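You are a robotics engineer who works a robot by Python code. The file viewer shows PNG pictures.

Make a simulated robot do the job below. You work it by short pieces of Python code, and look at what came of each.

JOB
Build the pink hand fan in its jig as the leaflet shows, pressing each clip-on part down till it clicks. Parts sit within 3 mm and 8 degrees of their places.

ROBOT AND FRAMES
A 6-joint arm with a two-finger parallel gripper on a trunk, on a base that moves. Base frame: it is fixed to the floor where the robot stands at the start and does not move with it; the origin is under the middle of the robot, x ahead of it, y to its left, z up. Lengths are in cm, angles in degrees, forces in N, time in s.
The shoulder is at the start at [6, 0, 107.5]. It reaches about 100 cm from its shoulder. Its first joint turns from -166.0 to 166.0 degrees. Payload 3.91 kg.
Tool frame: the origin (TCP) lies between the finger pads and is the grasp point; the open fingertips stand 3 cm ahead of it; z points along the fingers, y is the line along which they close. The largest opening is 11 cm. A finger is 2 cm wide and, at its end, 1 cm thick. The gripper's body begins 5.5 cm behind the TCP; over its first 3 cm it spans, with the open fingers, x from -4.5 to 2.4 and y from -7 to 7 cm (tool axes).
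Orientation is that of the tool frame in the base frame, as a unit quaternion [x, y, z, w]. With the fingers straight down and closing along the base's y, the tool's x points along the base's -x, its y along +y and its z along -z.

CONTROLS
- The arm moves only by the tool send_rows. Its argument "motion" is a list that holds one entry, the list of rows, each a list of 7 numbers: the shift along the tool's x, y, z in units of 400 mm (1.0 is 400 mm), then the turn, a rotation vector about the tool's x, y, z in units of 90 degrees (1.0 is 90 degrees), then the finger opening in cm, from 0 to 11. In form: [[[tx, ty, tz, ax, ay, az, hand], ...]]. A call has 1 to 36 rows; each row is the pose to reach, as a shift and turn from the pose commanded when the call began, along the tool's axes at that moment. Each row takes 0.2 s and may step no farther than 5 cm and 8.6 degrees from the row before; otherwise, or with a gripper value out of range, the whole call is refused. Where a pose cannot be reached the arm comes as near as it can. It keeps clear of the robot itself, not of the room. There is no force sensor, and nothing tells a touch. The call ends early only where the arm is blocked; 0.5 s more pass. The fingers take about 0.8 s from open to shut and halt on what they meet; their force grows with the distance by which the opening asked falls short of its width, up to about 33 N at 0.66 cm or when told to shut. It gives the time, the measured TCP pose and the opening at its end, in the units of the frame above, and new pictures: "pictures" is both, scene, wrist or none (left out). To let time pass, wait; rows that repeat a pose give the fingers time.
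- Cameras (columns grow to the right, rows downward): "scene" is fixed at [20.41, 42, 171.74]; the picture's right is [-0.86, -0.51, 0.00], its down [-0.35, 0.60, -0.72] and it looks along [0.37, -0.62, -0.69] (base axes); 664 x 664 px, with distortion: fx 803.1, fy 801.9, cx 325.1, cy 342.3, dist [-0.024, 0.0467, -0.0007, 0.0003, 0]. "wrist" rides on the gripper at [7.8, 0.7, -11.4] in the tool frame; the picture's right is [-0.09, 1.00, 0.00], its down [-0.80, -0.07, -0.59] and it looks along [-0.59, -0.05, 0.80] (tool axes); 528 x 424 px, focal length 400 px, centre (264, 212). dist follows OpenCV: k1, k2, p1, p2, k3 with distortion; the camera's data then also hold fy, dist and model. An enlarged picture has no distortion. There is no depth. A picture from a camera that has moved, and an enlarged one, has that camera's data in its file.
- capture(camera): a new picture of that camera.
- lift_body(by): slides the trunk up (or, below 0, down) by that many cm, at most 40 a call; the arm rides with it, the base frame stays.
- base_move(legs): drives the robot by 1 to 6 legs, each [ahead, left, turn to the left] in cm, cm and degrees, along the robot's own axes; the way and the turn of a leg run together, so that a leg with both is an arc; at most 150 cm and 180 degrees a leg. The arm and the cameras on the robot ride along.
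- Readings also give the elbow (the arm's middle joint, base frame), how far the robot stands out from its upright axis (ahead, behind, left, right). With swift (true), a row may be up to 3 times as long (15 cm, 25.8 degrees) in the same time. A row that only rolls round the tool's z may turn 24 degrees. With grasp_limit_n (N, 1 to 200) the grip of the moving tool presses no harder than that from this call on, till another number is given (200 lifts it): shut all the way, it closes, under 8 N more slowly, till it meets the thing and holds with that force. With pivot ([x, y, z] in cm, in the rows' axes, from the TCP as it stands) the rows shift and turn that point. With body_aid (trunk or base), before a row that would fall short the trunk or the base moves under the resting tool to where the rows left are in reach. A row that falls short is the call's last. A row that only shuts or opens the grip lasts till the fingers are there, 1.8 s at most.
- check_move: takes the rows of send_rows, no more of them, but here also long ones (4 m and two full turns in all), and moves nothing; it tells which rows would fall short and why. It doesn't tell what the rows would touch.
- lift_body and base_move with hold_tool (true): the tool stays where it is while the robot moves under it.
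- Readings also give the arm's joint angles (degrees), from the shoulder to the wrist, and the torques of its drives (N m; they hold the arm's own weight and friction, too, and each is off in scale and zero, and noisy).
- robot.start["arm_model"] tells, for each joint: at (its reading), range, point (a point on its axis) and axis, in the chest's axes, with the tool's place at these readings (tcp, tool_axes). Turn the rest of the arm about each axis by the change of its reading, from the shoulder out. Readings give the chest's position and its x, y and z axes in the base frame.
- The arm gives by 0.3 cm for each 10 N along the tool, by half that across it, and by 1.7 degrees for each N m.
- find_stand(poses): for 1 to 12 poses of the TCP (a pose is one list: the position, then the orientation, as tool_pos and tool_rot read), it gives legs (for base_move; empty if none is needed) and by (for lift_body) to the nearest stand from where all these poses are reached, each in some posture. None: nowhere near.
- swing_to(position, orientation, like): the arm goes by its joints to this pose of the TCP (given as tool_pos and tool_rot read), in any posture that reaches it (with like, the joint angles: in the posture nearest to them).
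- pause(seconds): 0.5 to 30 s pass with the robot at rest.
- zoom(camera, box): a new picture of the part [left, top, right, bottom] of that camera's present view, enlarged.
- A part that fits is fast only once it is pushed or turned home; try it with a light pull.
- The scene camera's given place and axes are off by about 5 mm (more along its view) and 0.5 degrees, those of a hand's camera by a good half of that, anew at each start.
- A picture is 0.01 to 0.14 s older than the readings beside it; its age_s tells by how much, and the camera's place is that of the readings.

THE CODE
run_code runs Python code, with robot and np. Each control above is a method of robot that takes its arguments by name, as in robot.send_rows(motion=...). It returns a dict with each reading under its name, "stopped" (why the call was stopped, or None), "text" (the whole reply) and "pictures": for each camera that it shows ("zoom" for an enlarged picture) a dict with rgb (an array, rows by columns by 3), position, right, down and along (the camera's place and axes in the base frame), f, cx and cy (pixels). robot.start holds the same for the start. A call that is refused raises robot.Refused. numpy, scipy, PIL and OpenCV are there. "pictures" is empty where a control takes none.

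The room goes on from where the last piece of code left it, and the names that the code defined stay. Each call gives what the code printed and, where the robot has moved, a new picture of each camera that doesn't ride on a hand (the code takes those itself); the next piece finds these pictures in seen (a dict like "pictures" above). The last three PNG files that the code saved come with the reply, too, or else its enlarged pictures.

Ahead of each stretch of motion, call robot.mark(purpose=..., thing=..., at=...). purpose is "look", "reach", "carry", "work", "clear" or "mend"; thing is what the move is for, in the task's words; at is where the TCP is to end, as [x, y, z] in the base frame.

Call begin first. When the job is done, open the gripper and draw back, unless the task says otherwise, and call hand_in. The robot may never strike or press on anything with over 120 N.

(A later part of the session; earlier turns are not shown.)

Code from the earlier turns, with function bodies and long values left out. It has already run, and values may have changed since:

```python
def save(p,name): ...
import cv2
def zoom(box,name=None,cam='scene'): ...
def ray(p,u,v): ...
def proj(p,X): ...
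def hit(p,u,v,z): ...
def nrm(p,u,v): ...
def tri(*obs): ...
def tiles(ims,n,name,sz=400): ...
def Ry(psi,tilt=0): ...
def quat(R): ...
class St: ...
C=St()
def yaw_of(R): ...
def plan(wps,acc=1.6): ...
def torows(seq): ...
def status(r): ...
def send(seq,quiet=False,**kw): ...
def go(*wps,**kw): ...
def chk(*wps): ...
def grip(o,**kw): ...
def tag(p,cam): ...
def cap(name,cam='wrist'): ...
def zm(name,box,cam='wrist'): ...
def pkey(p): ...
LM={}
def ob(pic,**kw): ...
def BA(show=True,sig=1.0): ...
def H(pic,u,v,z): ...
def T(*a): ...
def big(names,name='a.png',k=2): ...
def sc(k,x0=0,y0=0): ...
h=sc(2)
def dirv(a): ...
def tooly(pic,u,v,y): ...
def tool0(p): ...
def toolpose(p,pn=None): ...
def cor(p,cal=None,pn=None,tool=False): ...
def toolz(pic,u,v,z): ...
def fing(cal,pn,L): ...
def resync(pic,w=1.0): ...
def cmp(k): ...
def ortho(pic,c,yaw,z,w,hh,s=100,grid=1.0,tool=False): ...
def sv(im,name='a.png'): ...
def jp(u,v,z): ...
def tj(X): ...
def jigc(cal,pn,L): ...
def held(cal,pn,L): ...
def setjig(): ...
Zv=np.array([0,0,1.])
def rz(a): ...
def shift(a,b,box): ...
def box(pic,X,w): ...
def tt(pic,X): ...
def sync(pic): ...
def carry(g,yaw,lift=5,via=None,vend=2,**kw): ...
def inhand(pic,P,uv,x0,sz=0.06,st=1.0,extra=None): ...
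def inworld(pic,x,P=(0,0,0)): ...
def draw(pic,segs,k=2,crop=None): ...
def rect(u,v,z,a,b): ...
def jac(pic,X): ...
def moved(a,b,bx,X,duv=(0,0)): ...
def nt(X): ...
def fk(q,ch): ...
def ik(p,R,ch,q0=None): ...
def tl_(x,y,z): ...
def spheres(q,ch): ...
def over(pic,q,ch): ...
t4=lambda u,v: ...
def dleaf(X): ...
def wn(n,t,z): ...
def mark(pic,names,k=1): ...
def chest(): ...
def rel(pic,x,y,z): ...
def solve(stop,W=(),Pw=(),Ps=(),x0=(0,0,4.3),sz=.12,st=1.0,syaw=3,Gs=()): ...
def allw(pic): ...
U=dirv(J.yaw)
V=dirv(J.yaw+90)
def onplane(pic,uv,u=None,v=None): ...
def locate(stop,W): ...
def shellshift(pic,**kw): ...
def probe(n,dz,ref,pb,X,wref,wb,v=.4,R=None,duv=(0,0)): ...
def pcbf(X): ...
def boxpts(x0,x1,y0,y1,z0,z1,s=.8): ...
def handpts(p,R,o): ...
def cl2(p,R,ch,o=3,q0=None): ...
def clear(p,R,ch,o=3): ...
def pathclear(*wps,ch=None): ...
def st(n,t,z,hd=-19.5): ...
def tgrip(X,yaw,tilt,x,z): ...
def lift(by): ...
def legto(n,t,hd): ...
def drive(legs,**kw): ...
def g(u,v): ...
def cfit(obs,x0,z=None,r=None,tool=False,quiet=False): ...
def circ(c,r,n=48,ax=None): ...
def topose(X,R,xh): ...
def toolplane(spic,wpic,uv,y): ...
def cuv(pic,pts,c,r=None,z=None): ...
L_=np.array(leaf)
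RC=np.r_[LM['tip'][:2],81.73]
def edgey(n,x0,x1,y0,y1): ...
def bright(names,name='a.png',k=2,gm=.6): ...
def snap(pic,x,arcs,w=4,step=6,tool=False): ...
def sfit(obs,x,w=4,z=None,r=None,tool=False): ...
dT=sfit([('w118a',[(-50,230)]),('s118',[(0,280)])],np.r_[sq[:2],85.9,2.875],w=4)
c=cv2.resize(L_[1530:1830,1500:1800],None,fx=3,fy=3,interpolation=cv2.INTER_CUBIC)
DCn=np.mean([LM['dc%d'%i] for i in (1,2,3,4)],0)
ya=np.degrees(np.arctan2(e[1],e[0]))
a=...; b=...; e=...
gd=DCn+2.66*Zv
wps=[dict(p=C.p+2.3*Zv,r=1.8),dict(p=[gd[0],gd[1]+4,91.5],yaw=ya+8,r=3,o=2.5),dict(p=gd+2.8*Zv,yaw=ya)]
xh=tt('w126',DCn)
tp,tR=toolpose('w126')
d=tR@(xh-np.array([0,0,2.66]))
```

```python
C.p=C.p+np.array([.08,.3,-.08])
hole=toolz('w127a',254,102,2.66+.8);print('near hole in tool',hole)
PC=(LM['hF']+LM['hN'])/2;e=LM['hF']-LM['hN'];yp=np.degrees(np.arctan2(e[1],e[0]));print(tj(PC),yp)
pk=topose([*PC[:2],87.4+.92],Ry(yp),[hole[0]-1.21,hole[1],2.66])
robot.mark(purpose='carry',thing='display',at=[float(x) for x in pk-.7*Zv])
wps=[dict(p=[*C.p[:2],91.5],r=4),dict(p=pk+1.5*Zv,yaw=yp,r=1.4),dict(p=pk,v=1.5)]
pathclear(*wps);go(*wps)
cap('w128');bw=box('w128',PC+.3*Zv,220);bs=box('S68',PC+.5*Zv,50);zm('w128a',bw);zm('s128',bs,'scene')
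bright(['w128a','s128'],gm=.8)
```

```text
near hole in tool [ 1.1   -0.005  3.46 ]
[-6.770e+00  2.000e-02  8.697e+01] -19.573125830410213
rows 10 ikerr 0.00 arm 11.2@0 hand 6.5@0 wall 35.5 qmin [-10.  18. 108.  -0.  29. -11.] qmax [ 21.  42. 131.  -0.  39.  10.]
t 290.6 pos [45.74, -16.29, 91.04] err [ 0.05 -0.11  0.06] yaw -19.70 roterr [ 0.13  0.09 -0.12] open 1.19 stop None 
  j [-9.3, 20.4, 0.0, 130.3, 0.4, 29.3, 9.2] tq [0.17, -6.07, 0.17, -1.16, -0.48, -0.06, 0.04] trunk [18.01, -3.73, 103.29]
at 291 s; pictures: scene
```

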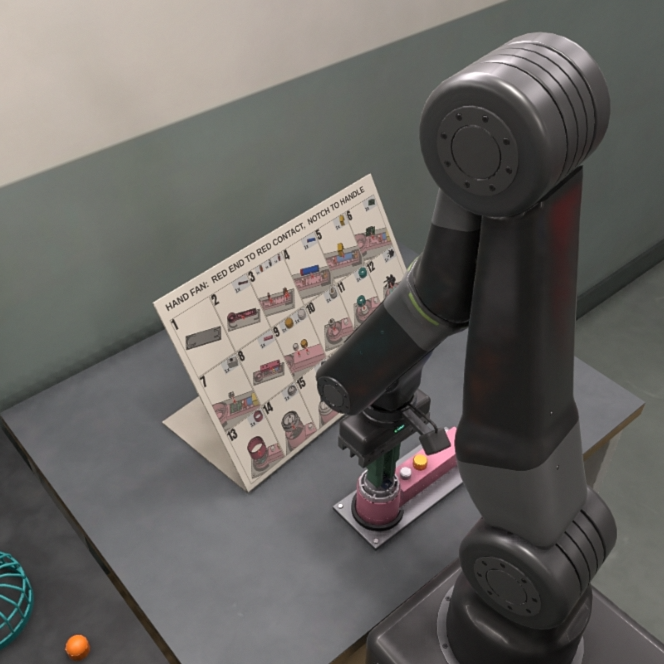

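View /workdir/runs/start0/a.png

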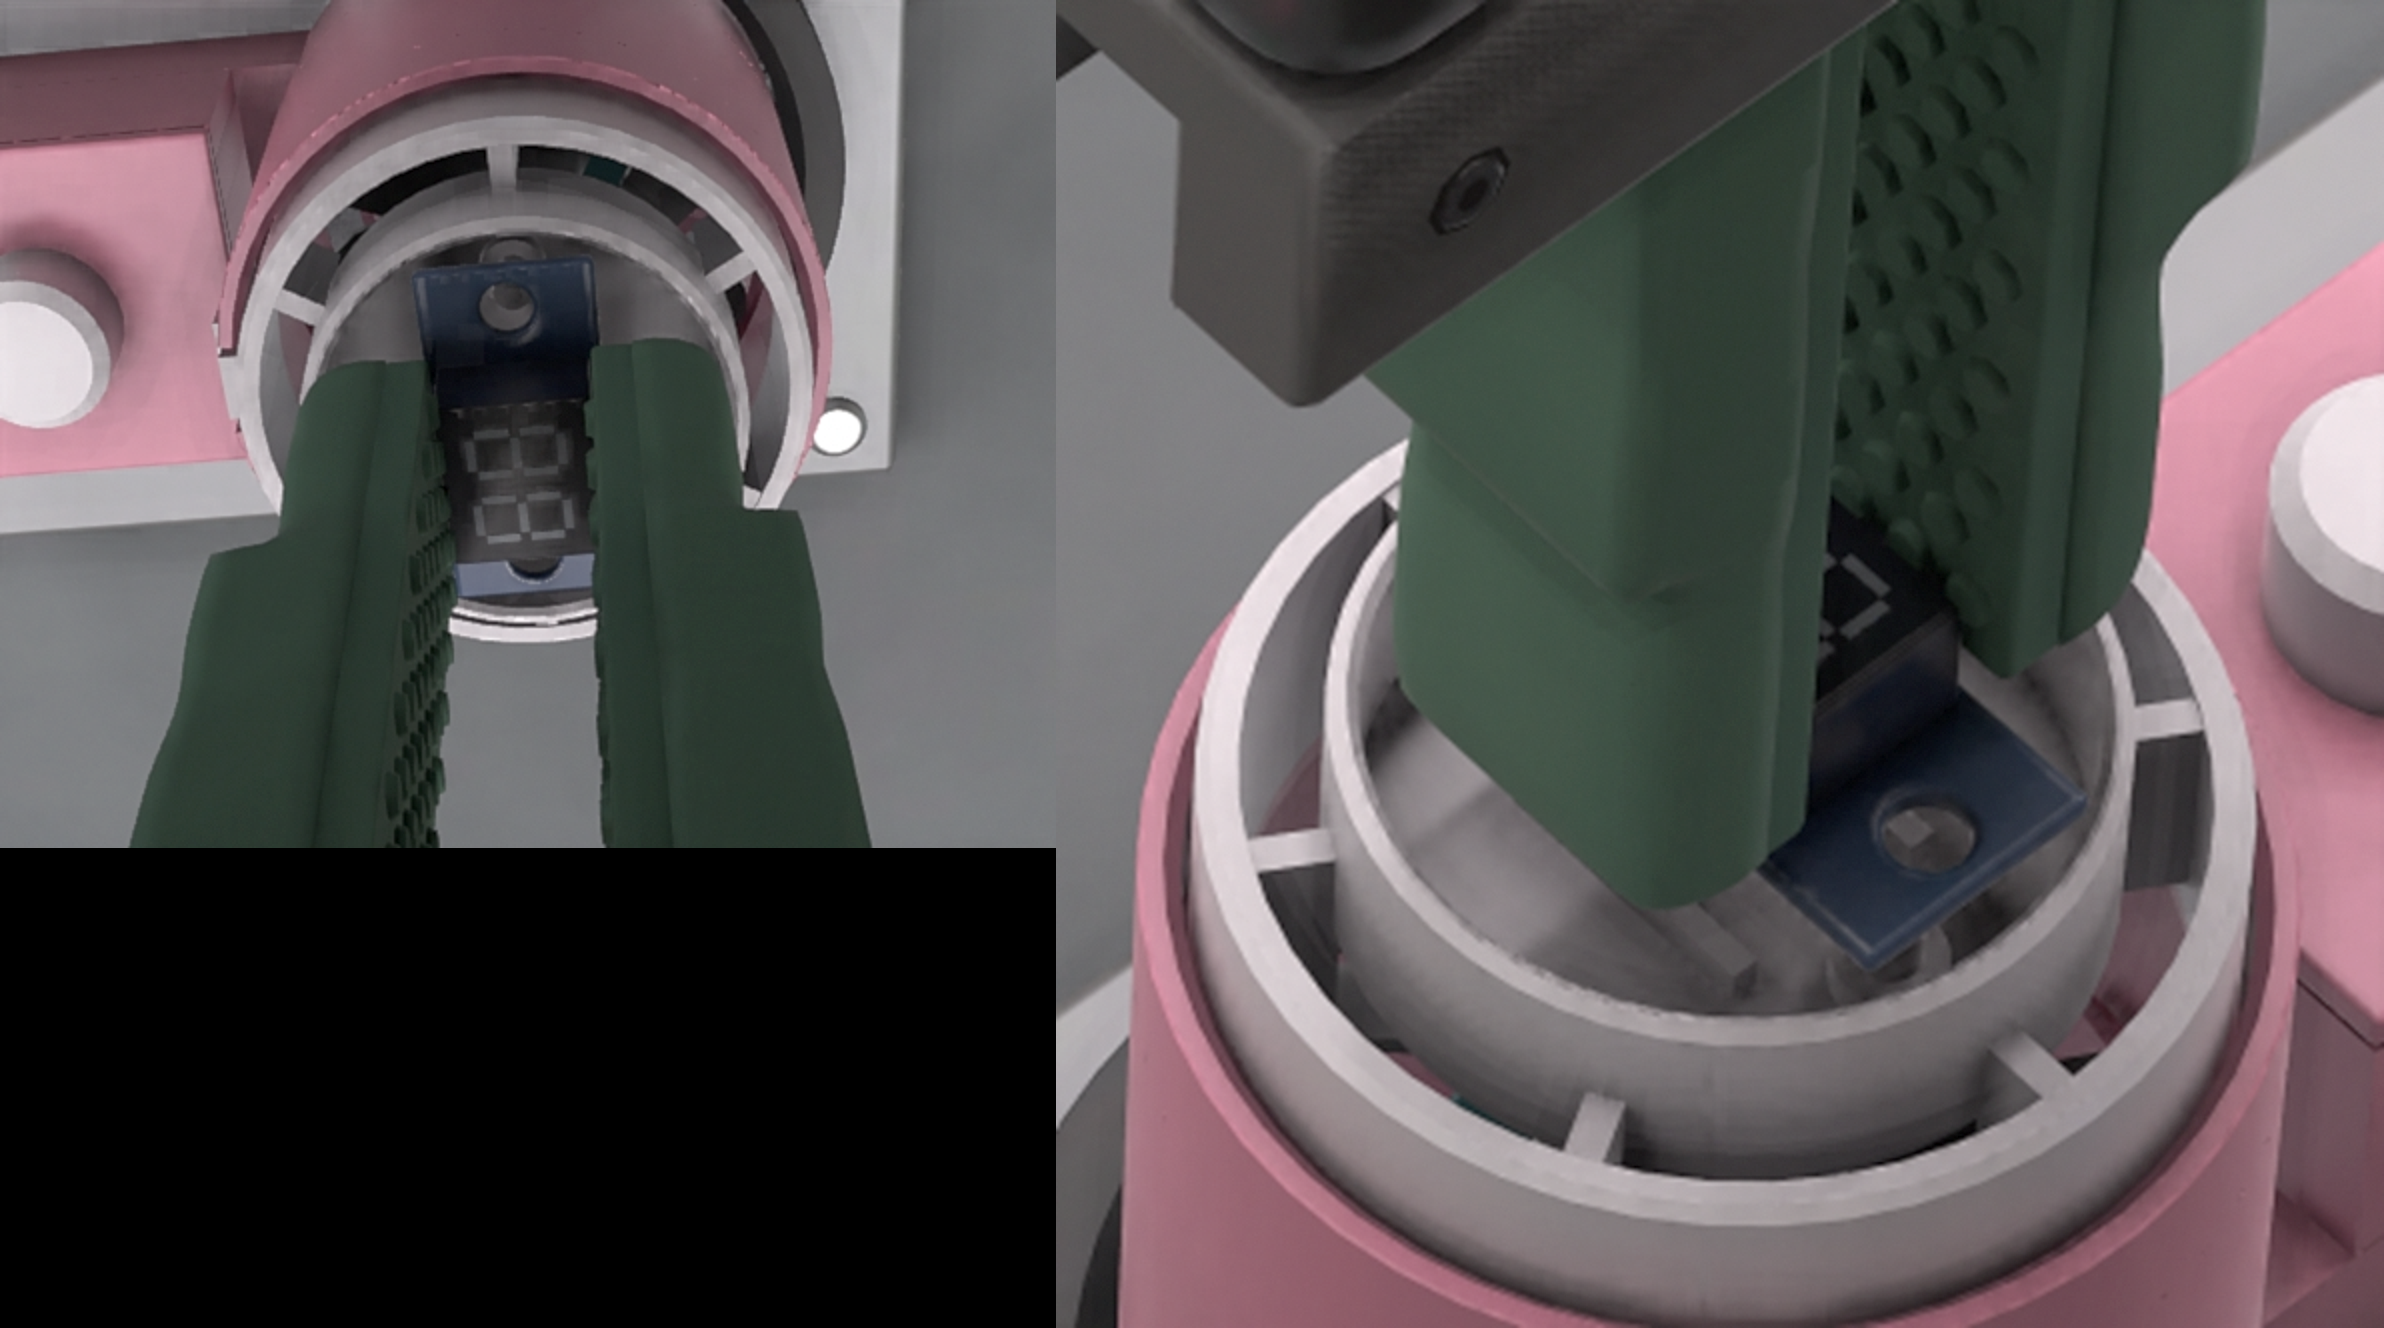

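```python
ho=sfit([('s128',[(-30,225)])],np.r_[dT[:2],86.6,2.6],w=5,z=86.6,r=2.6)
hw=sfit([('w128a',[(170,370),(80,100)])],ho,w=4,z=86.6,r=2.6)
locate('w128',[('w128a',np.array(ho[:3]),proj(cor('w128a'),hw[:3])[0]),('w128a','jB',h(836,429))])
hn,e=T('w128a',h(508,309),'s128',g(1924,834));print('near hole',tj(hn),e,tt('w128',hn),'post',tj(LM['hN']))
c1=np.array(T('w128a',h(593,259),'s128',g(1871,962))[0]);c2=np.array(T('w128a',h(414,272),'s128',g(2085,796))[0]);print(tj(c1),tj(c2))
fe=H('w128a',*h(533,582),hn[2]);print('far hole rim',tj(fe),'post',tj(LM['hF']),'heading',np.degrees(np.arctan2(*(fe-hn)[1::-1])),np.degrees(np.arctan2(*(c1-c2)[1::-1]))-90,yp)
ir=sfit([('s128',[(20,200)])],np.r_[ho[:2],87.12,1.99],w=4,z=87.12)
print('tips',toolpose('w128')[0][2]-3.08)
```

```text
circle [ 45.805 -16.188  86.6     2.602] [-6.81e+00  2.00e-02  8.66e+01] n 33 mad 0.007
circle [ 45.803 -16.177  86.6     2.6  ] [-6.82e+00  1.00e-02  8.66e+01] n 17 mad 0.016
pose corr [-0.01  0.02  0.03  0.07  0.02  0.06] res [-0.9, 0.6, 1.6, -0.9]
near hole [-6.71 -1.25 87.51] [0.03, 0.03] [ 1.105e+00 -1.000e-03  3.561e+00] post [-6.76 -1.18 86.97]
[-7.44 -1.65 87.53] [-5.98 -1.63 87.55]
far hole rim [-6.71  1.44 87.51] post [-6.78  1.21 86.97] heading -20.182869127573134 -19.54854943235516 -19.573125830410213
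circle [ 45.821 -16.236  87.12    1.992] [-6.770e+00  5.000e-02  8.712e+01] n 10 mad 0.004
tips 87.98647542015986
at 291 s; pictures: none, as the robot has not moved
```

```python
p0=C.p-.06*U+.07*V;X=np.array(hn);wb=(205,125,300,290)
robot.mark(purpose='work',thing='display',at=[float(x) for x in p0-1.0*Zv])
go(dict(p=p0-.2*Zv,yaw=yp+.2,v=.4,r=.1),dict(p=p0-.92*Zv,v=.3),quiet=True)
zm('s129',bs,'scene');zm('w129',bw);r=C.last
print('finger',moved('s128','s129',(290,250,440,420),X,(-.06,.07)),shift('w128a','w129',(228,200,292,290)),r['tool_pos'],r['joint torques'],'hub',shift('s128','s129',(120,480,420,640)))
bright(['w129','s129'],k=1,gm=.8)
```

```text
finger dz -0.68 side -0.03 q 0.96 [0.12 0.25 0.75] [45.73, -16.3, 90.51] [1.05, -5.81, 0.1, -0.64, -0.43, 0.15, 0.02] hub [1.37 2.   0.97]
at 292 s; pictures: scene, a.png
```

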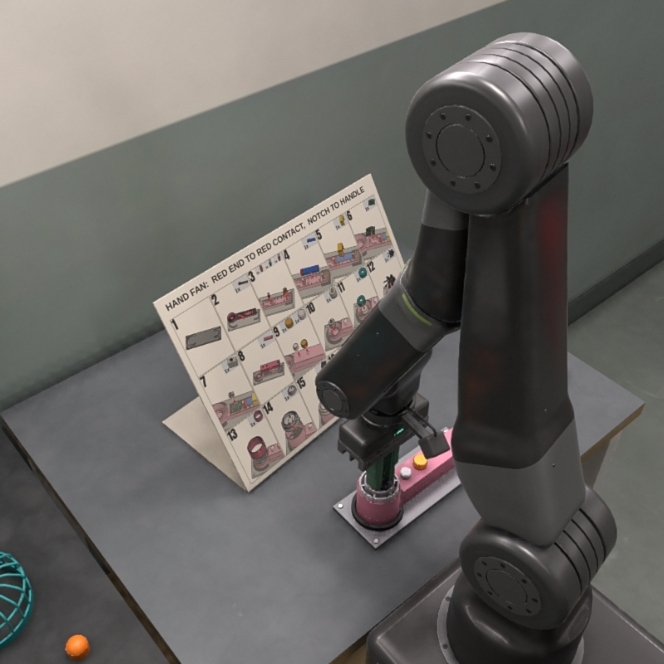

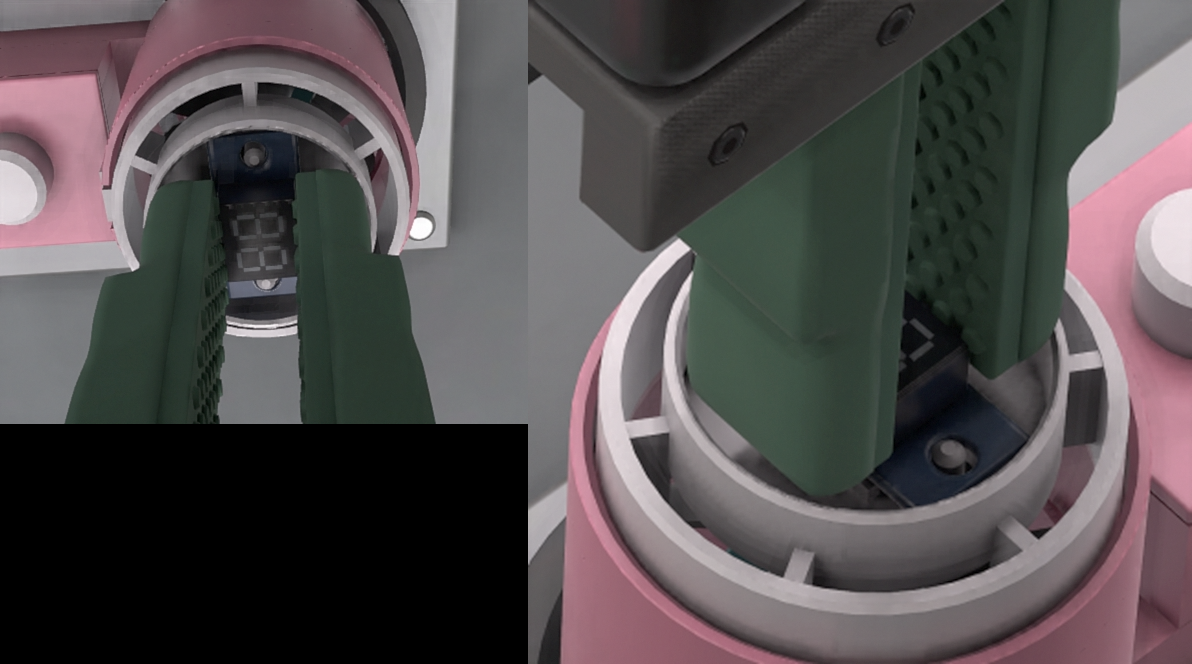

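```python
go(dict(p=p0-.72*Zv,v=.4),quiet=True);grip(2.0,quiet=True)
zm('s130',bs,'scene');zm('w130',bw)
bright(['w130','s130'],k=2,gm=.8)
```

```text
at 293 s; pictures: scene
```

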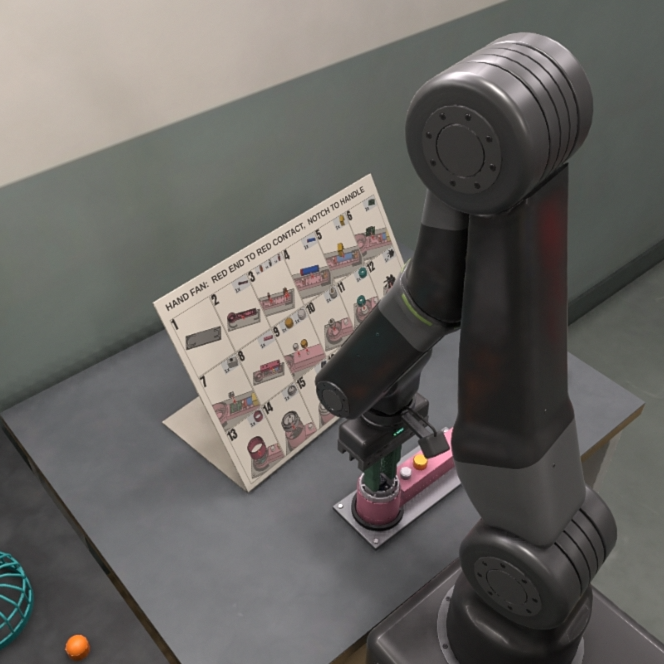

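View /workdir/runs/start0/a.png

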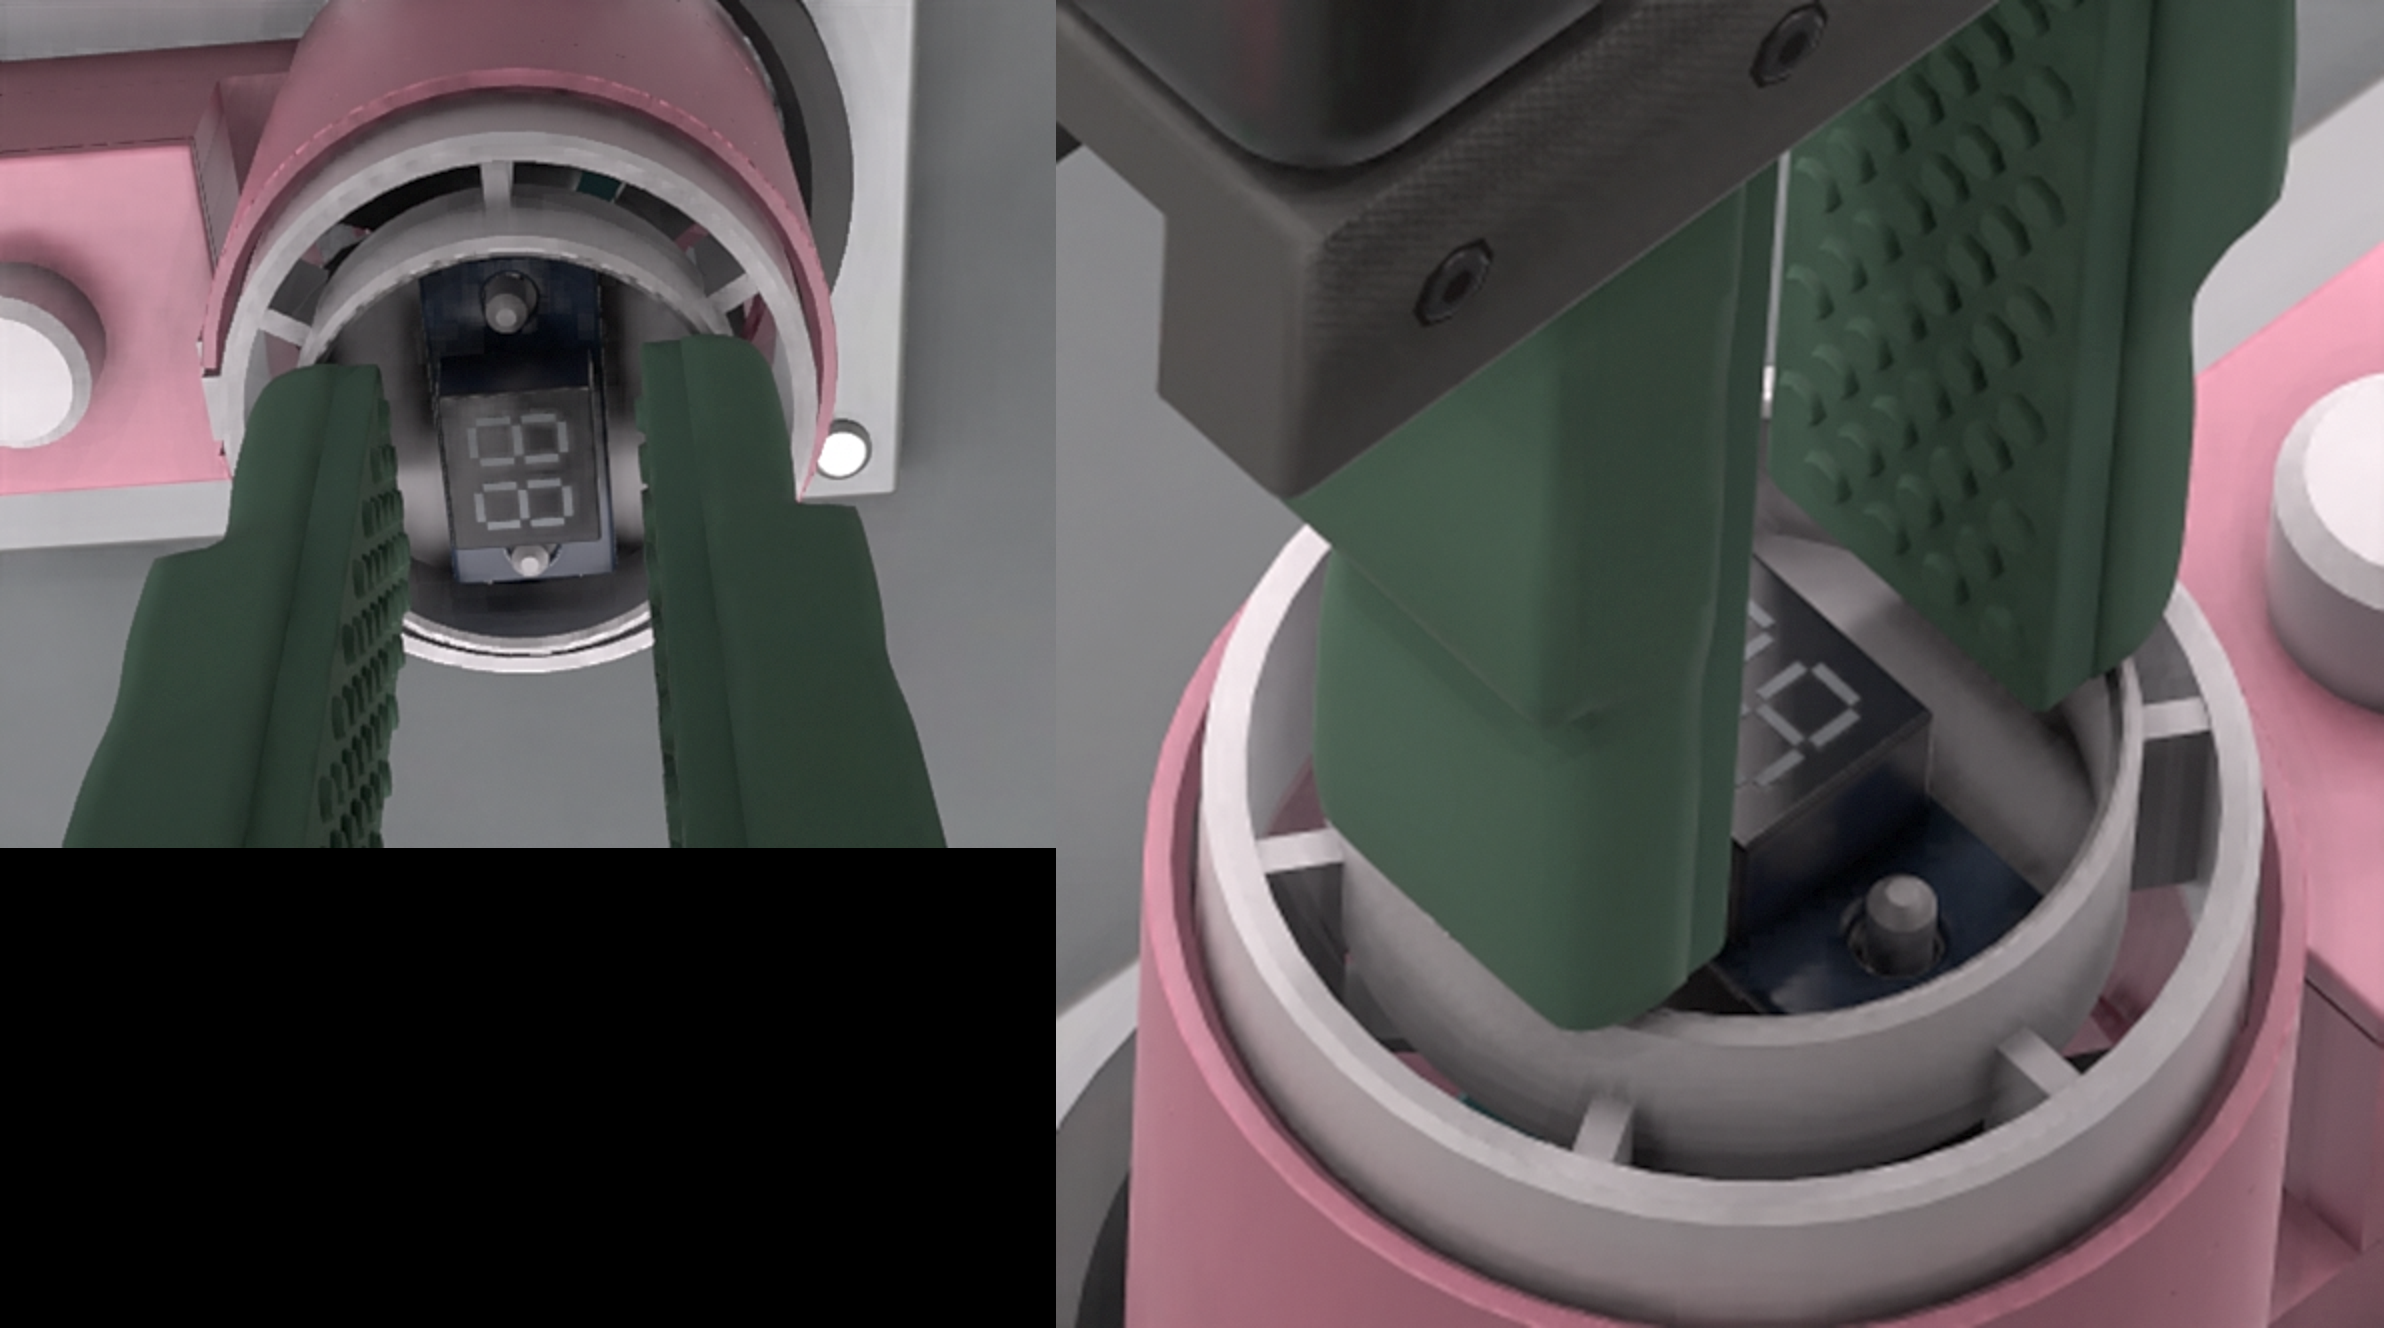

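```python
ho=sfit([('s130',[(-20,200)])],ho,w=4,z=86.6,r=2.6)
hw=sfit([('w130',[(190,350),(70,110)])],ho,w=4,z=86.6,r=2.6)
locate('w130',[('w130',np.array(ho[:3]),proj(cor('w130'),hw[:3])[0]),('w130','jB',h(842,453))])
for nm,a,b in [('cornerL',(592,389),(1745,845)),('cornerR',(441,396),(1930,712)),('post',(505,319),(1900,889)),('hole',(510,298),(1895,937))]:
    X_,e=T('w130',h(*a),'s130',g(*b));print(nm,tj(X_),e)
pf=H('s126',254,230,86.97);print('shoulder',[(z,np.round(H('s126',252,266,z)[:2]-pf[:2],2).tolist()) for z in (86.3,86.4,86.5)])
print('display h',DCn[2]-LM['dh1'][2],'table', [ (z,np.round(H('s126d',360,511,z)[:2]-H('s126d',360,503,79.96)[:2],2).tolist()) for z in (79.78,79.84)])
```

```text
circle [ 45.779 -16.204  86.6     2.6  ] [-6.78 -0.   86.6 ] n 31 mad 0.007
circle [ 45.802 -16.273  86.6     2.609] [-6.73e+00  4.00e-02  8.66e+01] n 32 mad 0.008
pose corr [-0.01  0.05 -0.03 -0.01  0.03 -0.01] res [0.6, 0.0, -0.5, -0.3]
cornerL [-7.44 -0.77 87.53] [0.01, 0.01]
cornerR [-6.2  -0.79 87.53] [0.0, 0.0]
post [-6.76 -1.19 87.  ] [0.01, 0.01]
hole [-6.8  -1.23 86.67] [0.0, 0.0]
shoulder [(86.3, [0.02, -0.06]), (86.4, [-0.01, 0.01]), (86.5, [-0.04, 0.08])]
display h 0.79207246097819 table [(79.78, [0.0, -0.04]), (79.84, [-0.02, 0.01])]
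at 293 s; pictures: none, as the robot has not moved
```

```python
tp,tR=toolpose('w130');print(tj(tp));p0=C.p+jp(-6.81,-.02,90.61)-tp
go(dict(p=p0+.45*Zv,v=.8),quiet=True);grip(.35,quiet=True)
zm('s131',bs,'scene')
go(dict(p=p0-1.15*Zv,v=.35))
zm('s132',bs,'scene');zm('w132',bw)
print('finger',moved('s131','s132',(290,250,400,380),X),'plate',moved('s131','s132',(385,450,470,495),X),'hub',shift('s131','s132',(120,480,420,640)))
bright(['s131','s132'],k=1,gm=.7)
```

```text
[-6.78 -0.13 90.42]
t 295.5 pos [45.9, -16.36, 90.52] err [ 0.01 -0.2   1.22] yaw -19.34 roterr [ 0.21 -0.15  0.03] open 0.41 stop None 
  j [-9.2, 22.1, 0.0, 130.2, 0.3, 27.7, 8.7] tq [-0.44, -0.25, 0.74, 2.03, 0.46, -0.22, 0.02] trunk [17.91, -3.74, 103.46]
finger dz -0.47 side 0.03 q 0.96 plate dz -0.01 side 0.00 q 0.99 hub [-0.08  0.95  0.99]
at 296 s; pictures: scene, a.png
```

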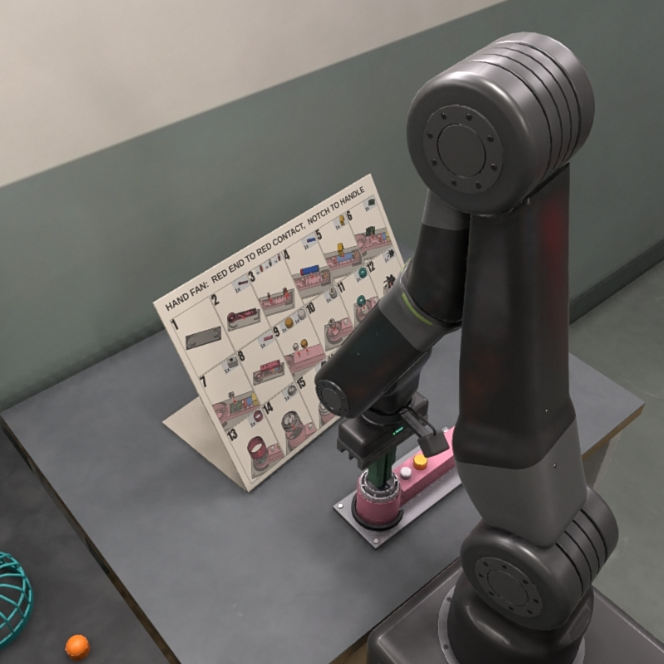

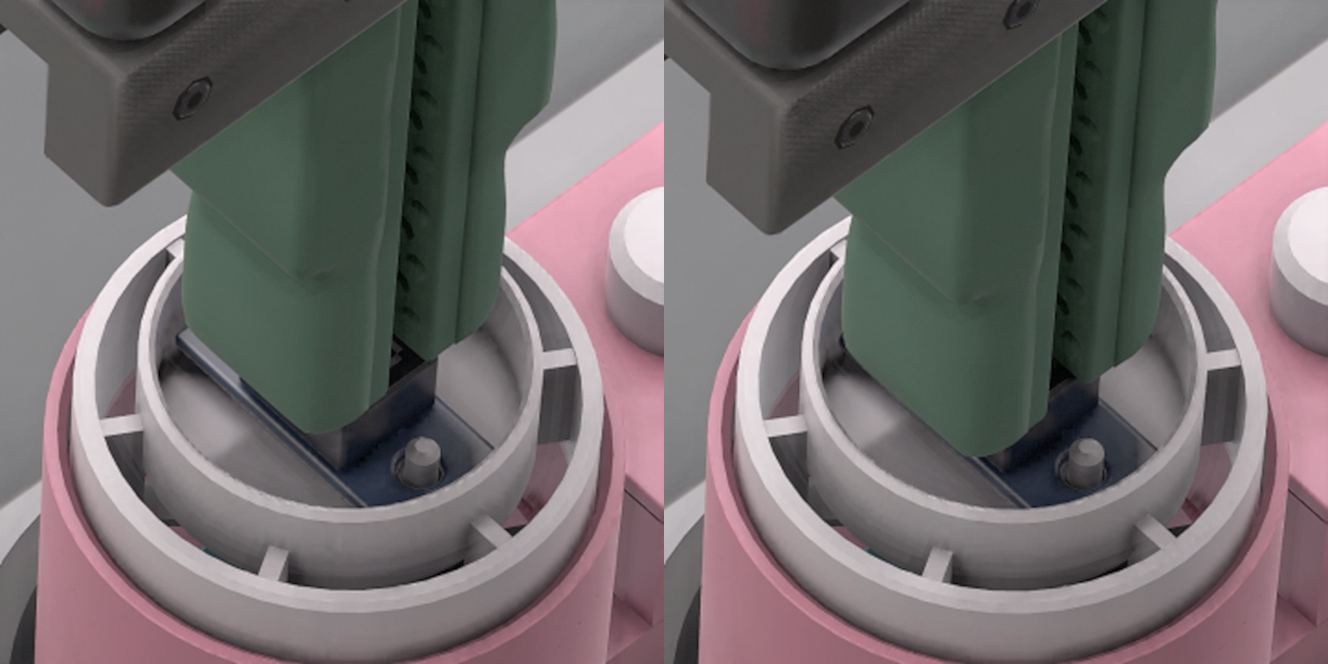

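```python
robot.mark(purpose='clear',thing='display',at=[float(x) for x in p0+3*Zv])
go(dict(p=p0+3*Zv,v=2,o=3))
for nm,a,b in [('rib far',(466.5,525),(1589,562)),('rib near',(608,514.5),(1728,694)),('shoulder',(425,479),(1610,487)),('post',(420,498),(1613,440)),('rib2 far',(453.5,428),(1707,481))]:
    X_,e=T('w121a',h(*a),'s121',g(*b));print(nm,tj(X_),'over outer ring %.2f'%(X_[2]-87.64),e)
zm('s133',box('S68',PC-.1*Zv,36),'scene');cap('w133');zm('w133a',box('w133',PC,110))
bright(['w133a','s133'],k=2,gm=.6)
```

```text
t 296.7 pos [45.96, -16.23, 93.52] err [ 0.07 -0.07  0.07] yaw -19.34 roterr [ 0.11 -0.02  0.03] open 3.0 stop None 
  j [-9.3, 15.6, 0.0, 128.6, 0.2, 35.8, 9.0] tq [1.22, -6.46, 0.53, -2.61, -0.42, 0.06, -0.12] trunk [18.03, -3.67, 103.28]
rib far [-7.56  0.72 87.52] over outer ring -0.12 [0.01, 0.01]
rib near [-7.57 -0.84 87.51] over outer ring -0.13 [0.0, 0.0]
shoulder [-6.96  1.12 87.51] over outer ring -0.13 [0.01, 0.01]
post [-6.93  1.14 88.02] over outer ring 0.38 [0.02, 0.02]
rib2 far [-6.37  0.7  87.52] over outer ring -0.12 [0.01, 0.01]
at 297 s; pictures: scene
```

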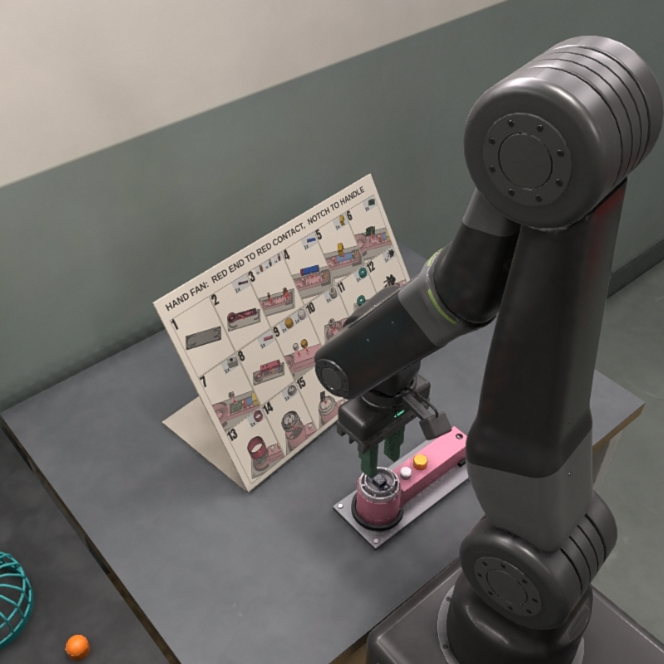

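View /workdir/runs/start0/a.png

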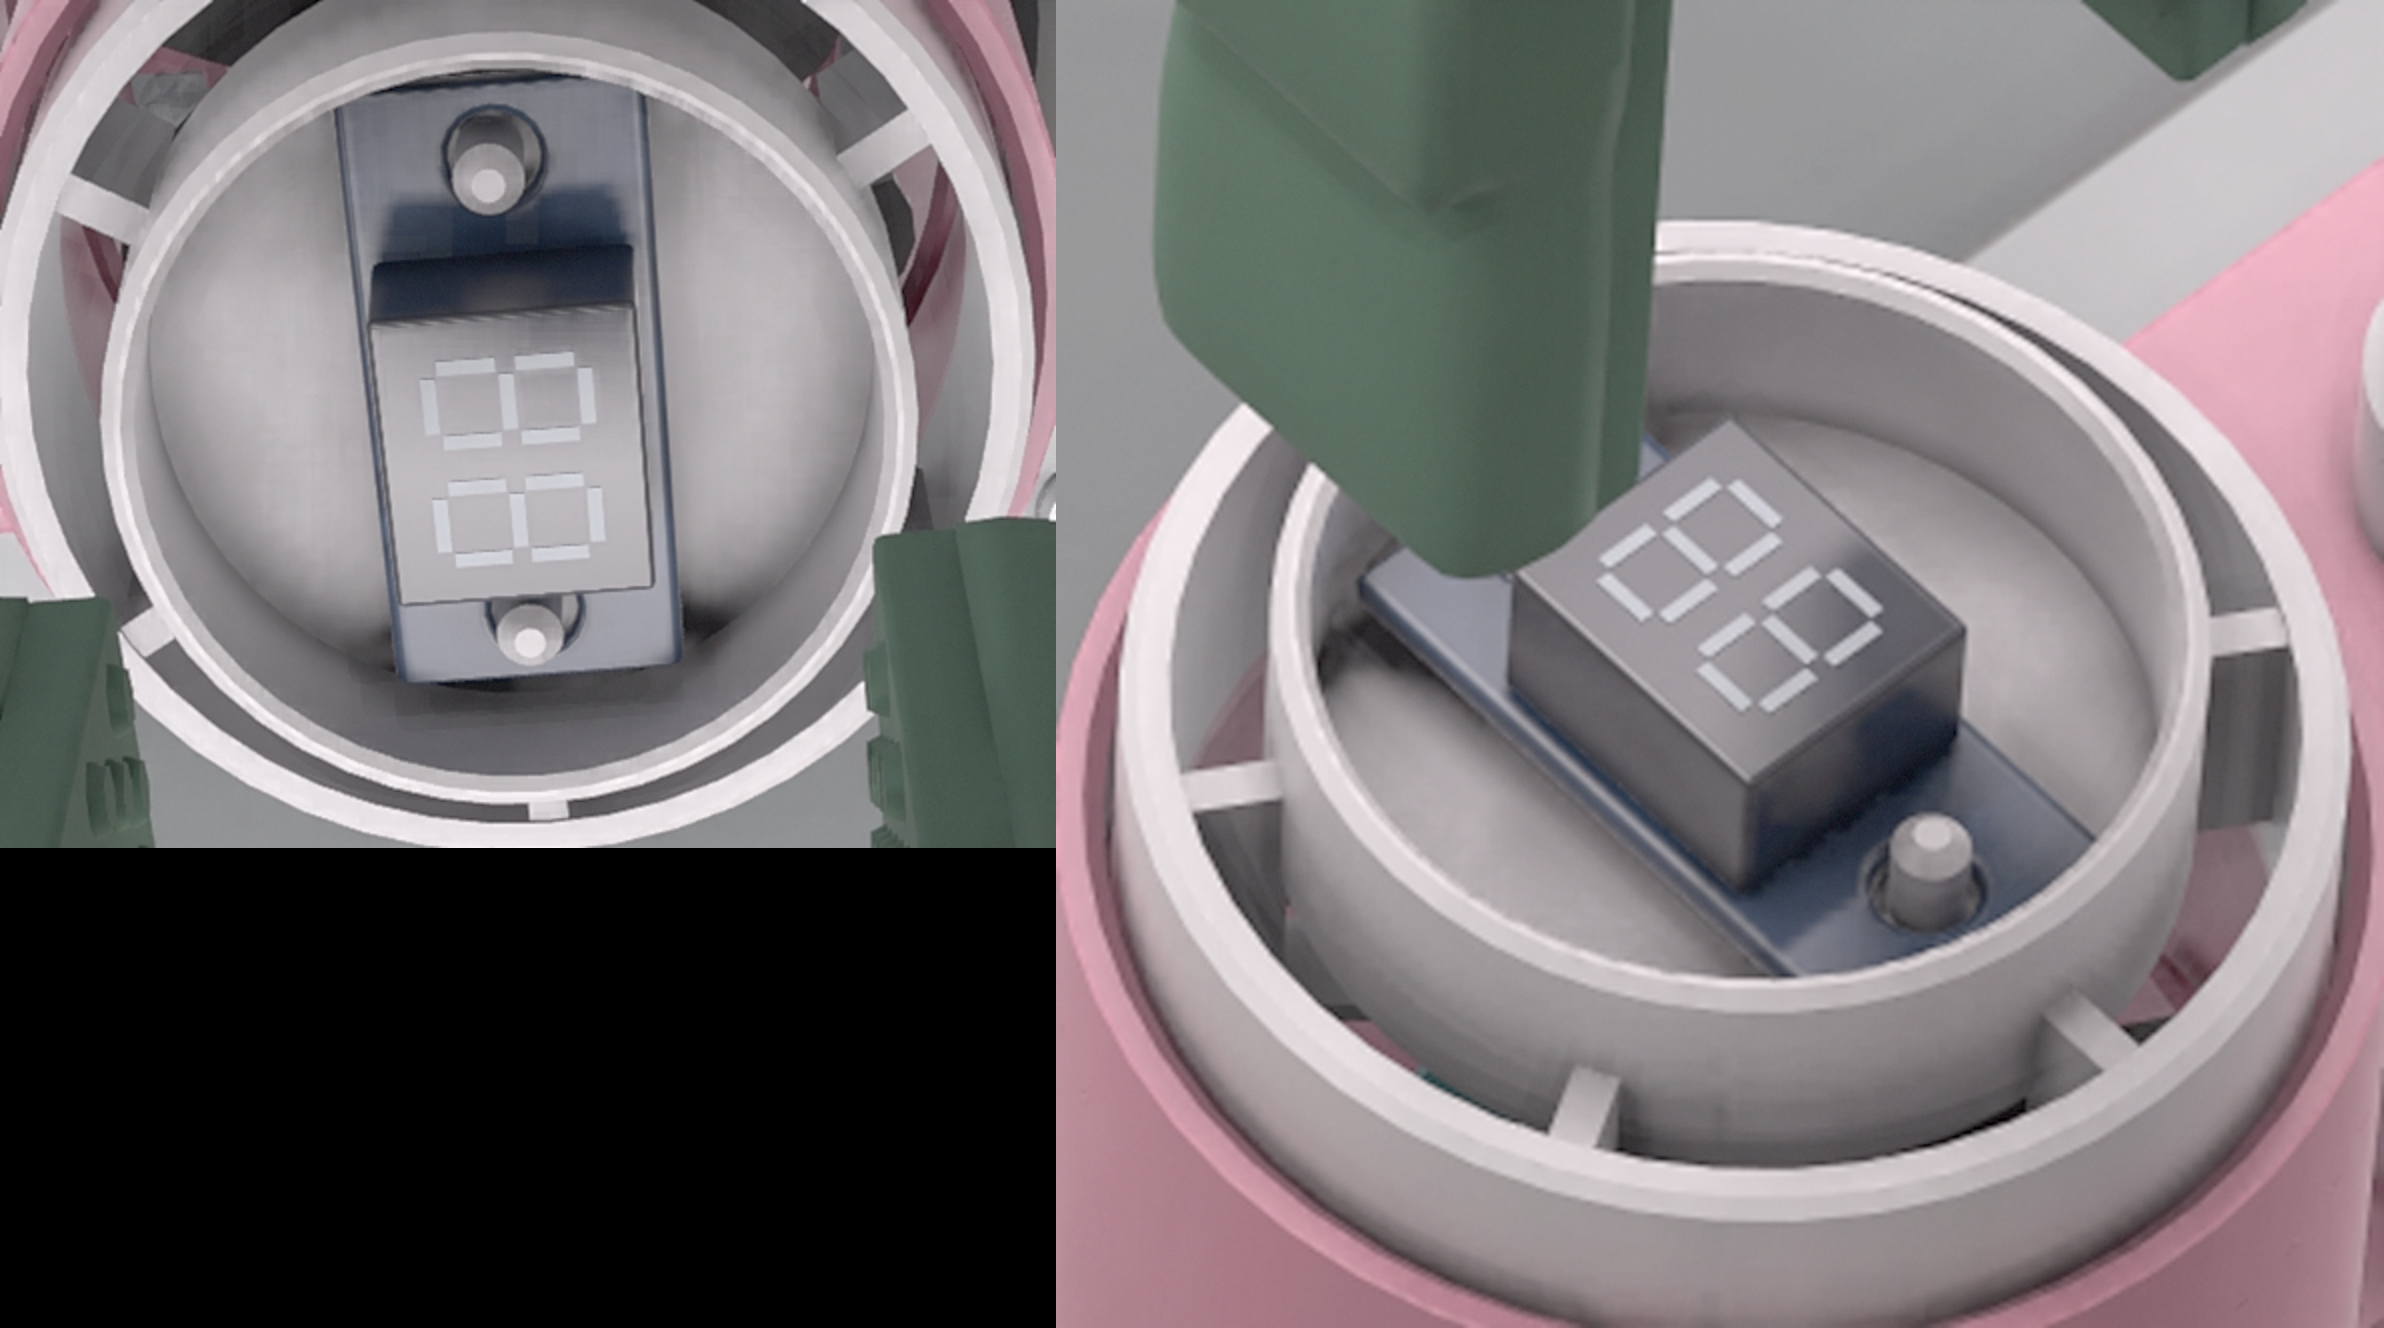

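```python
for nm,a,b in [('post',(487,186),(1932,832)),('hole',(494,158),(1924,886)),('top L',(634,306),(1749,779)),('top R',(372,323),(1966,629)),('top far R',(402,605),(1732,420)),('base L',(631,244),(1742,892)),('base R',(374,262),(1958,738)),('plate far L',(681,662),(1361,574)),('spoke',(906,112),(1553,1128))]:
    X_,e=T('w133a',h(*a),'s133',g(*b));print(nm,tj(X_),e)
print('plate side', (H('s133',*g(1361,574),86.68)-H('s133',*g(1360,600),86.68-.15))[:2])
irt=cfit([('w133a',[h(*p) for p in [(500,52),(115,420),(903,420),(515,790),(230,168),(780,690)]]),('s133',[g(*p) for p in [(1286,620),(2194,630),(1760,990),(1745,262)]])],[*ho[:2],87.2,1.92])
```

```text
post [-6.68 -1.18 86.87] [0.03, 0.03]
hole [-6.7  -1.19 86.53] [0.04, 0.04]
top L [-7.34 -0.72 87.35] [0.03, 0.03]
top R [-6.1  -0.72 87.33] [0.03, 0.03]
top far R [-6.08  0.75 87.29] [0.02, 0.02]
base L [-7.34 -0.73 86.56] [0.03, 0.03]
base R [-6.08 -0.71 86.54] [0.03, 0.03]
plate far L [-7.46  1.55 86.54] [0.04, 0.04]
spoke [-8.73 -1.16 86.49] [0.12, 0.12]
plate side [ 0.02 -0.02]
circle [ 45.761 -16.304  87.133   1.914] [-6.680e+00  2.000e-02  8.713e+01] res [0.03, 0.02, 0.01, -0.04, -0.0, -0.02, 0.06, -0.02, -0.03, 0.02]
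at 297 s; pictures: none, as the robot has not moved
```

```python
zm('s134r',box('S68',[34.4,-52.7,80.3],56),'scene');big(['s134r','z_ring'],'a.png',1)
a=cv2.resize(L_[1360:1460,1700:1960],None,fx=5,fy=5,interpolation=cv2.INTER_CUBIC);sv(a,'b.png');big(['w60l'],'c.png',2)
```

```text
at 297 s; pictures: a.png, b.png, c.png
```

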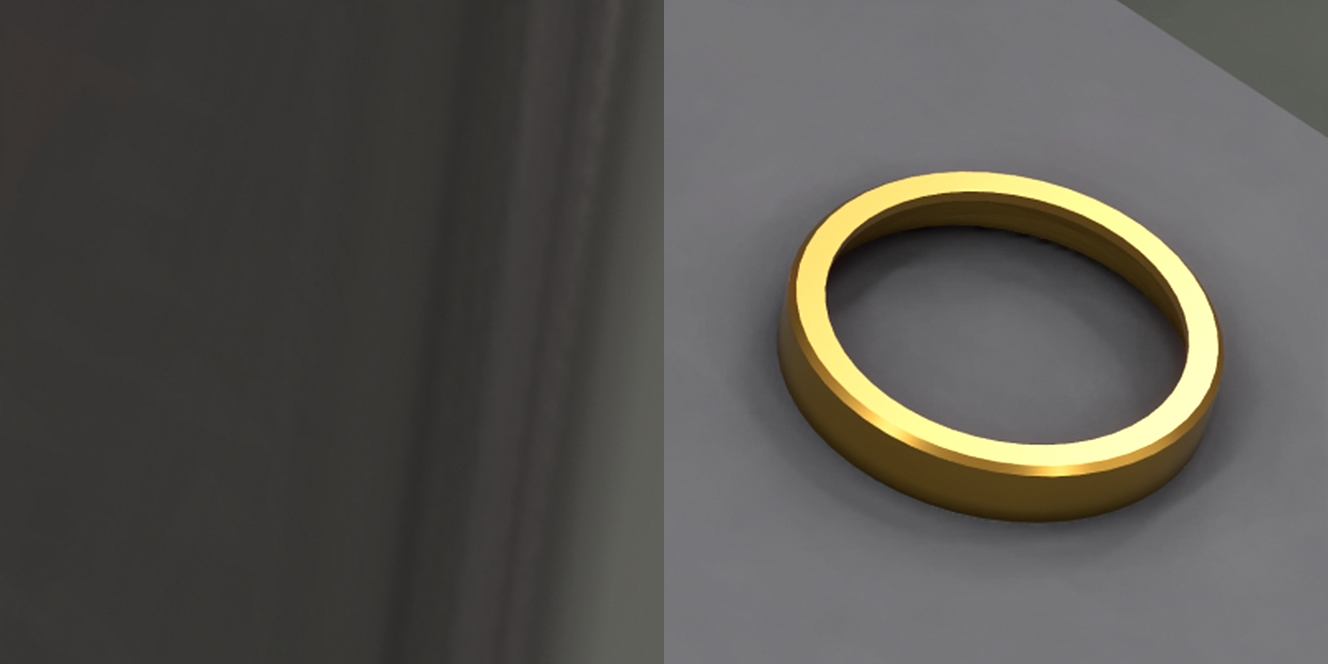

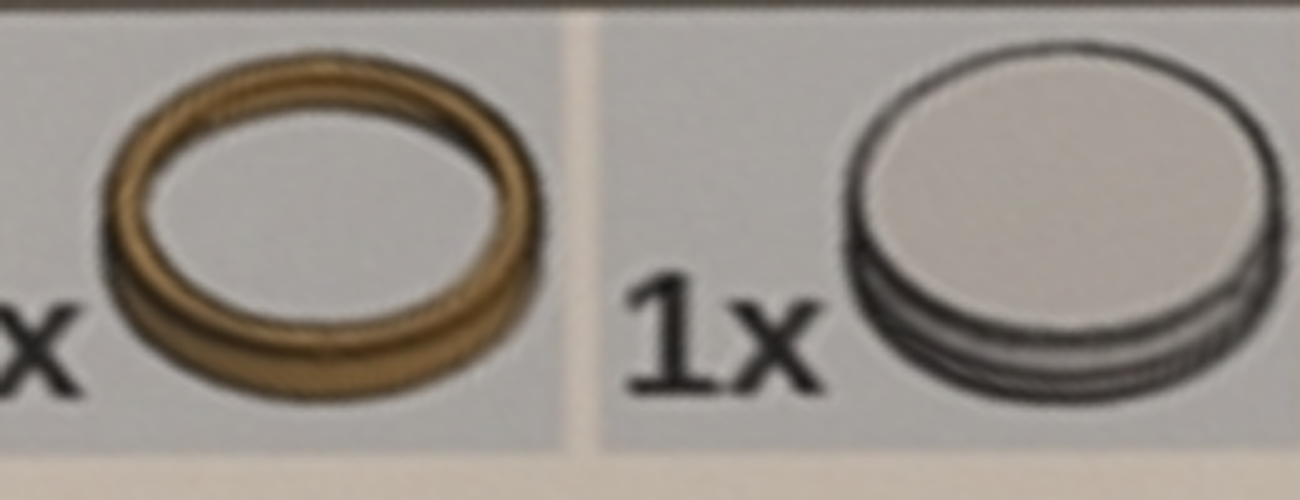

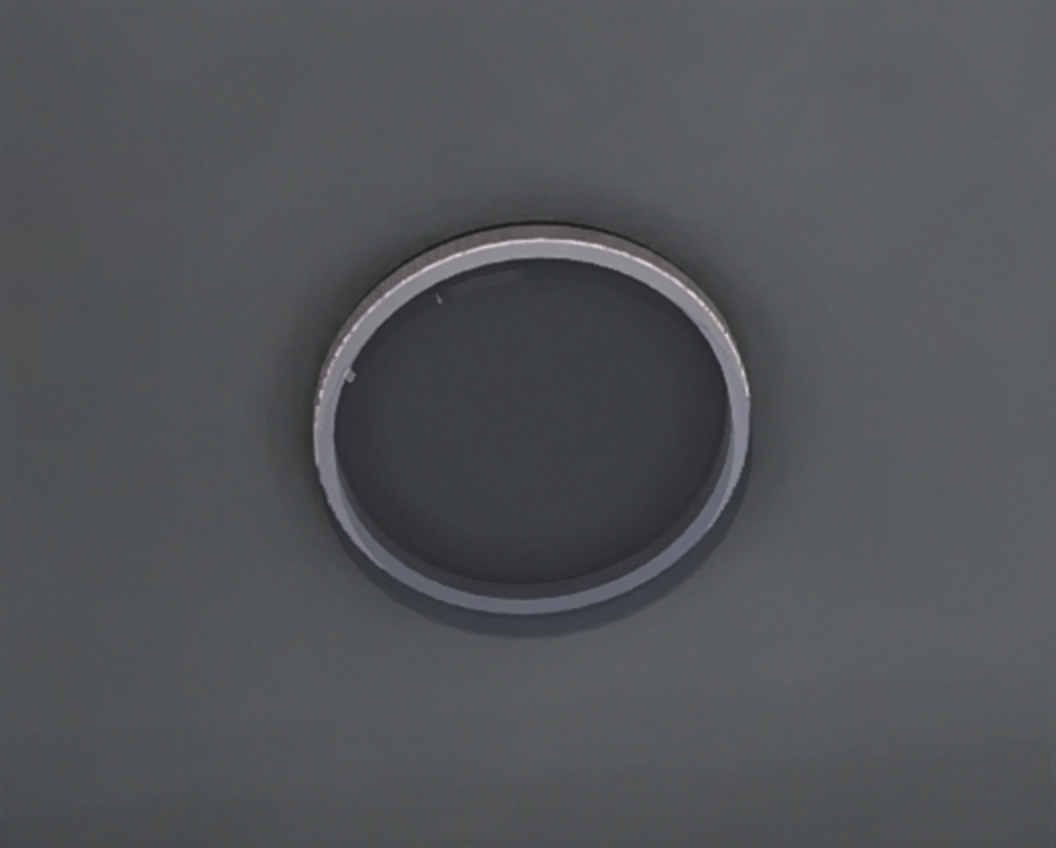

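```python
rb=cfit([('z_ring',[(114,345),(150,430),(250,497),(370,522),(480,498),(535,440)])],[34.4,-52.7,79.82,2.88],z=79.82,r=2.88)
for z in (80.6,80.7,80.8):
    a=cfit([('z_ring',[(161,295),(524,345),(310,191),(380,445),(220,395),(460,250)])],[34.4,-52.7,z,2.4],z=z,quiet=True);print(np.round(a,2),np.round(a[:2]-rb[:2],2))
GC=np.array([rb[0],rb[1],80.72]);gg=GC+2.45*Zv;yg=-19.4
robot.mark(purpose='reach',thing='gold ring',at=[float(x) for x in gg])
wps=[dict(p=[gg[0]+2,gg[1]+7,91],o=7.3,r=7),dict(p=gg+3*Zv)]
pathclear(*wps);go(*wps)
cap('w135');zm('w135a',box('w135',GC-.3*Zv,210));zm('s135',box('S68',PC-.5*Zv,56),'scene')
big(['w135a'],'a.png',2);big(['w135','s135'],'b.png',1)
```

```text
circle [ 34.311 -53.059  79.82    2.88 ] [31.77  1.89 79.82] res [-0.01, 0.01, -0.01, 0.0, 0.01, -0.02]
[ 34.35 -53.25  80.6    2.4 ] [ 0.04 -0.19]
[ 34.34 -53.15  80.7    2.4 ] [ 0.03 -0.09]
[ 34.32 -53.04  80.8    2.4 ] [0.01 0.02]
rows 12 ikerr 0.00 arm 20.1@11 hand 16.7@11 wall 40.8 qmin [ -8.  16.  92.  -0.  35. -50.] qmax [ 50.  46. 129.  -0.  42.   8.]
t 300.2 pos [34.23, -53.06, 86.06] err [-0.08 -0.   -0.11] yaw -19.45 roterr [ 0.15  0.21 -0.08] open 7.29 stop None 
  j [50.1, 46.1, 0.0, 91.7, -0.1, 42.3, -50.1] tq [0.45, -14.77, 0.85, -2.94, -0.54, -0.04, 0.0] trunk [18.02, -3.86, 103.41]
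at 300 s; pictures: scene, a.png, b.png
```

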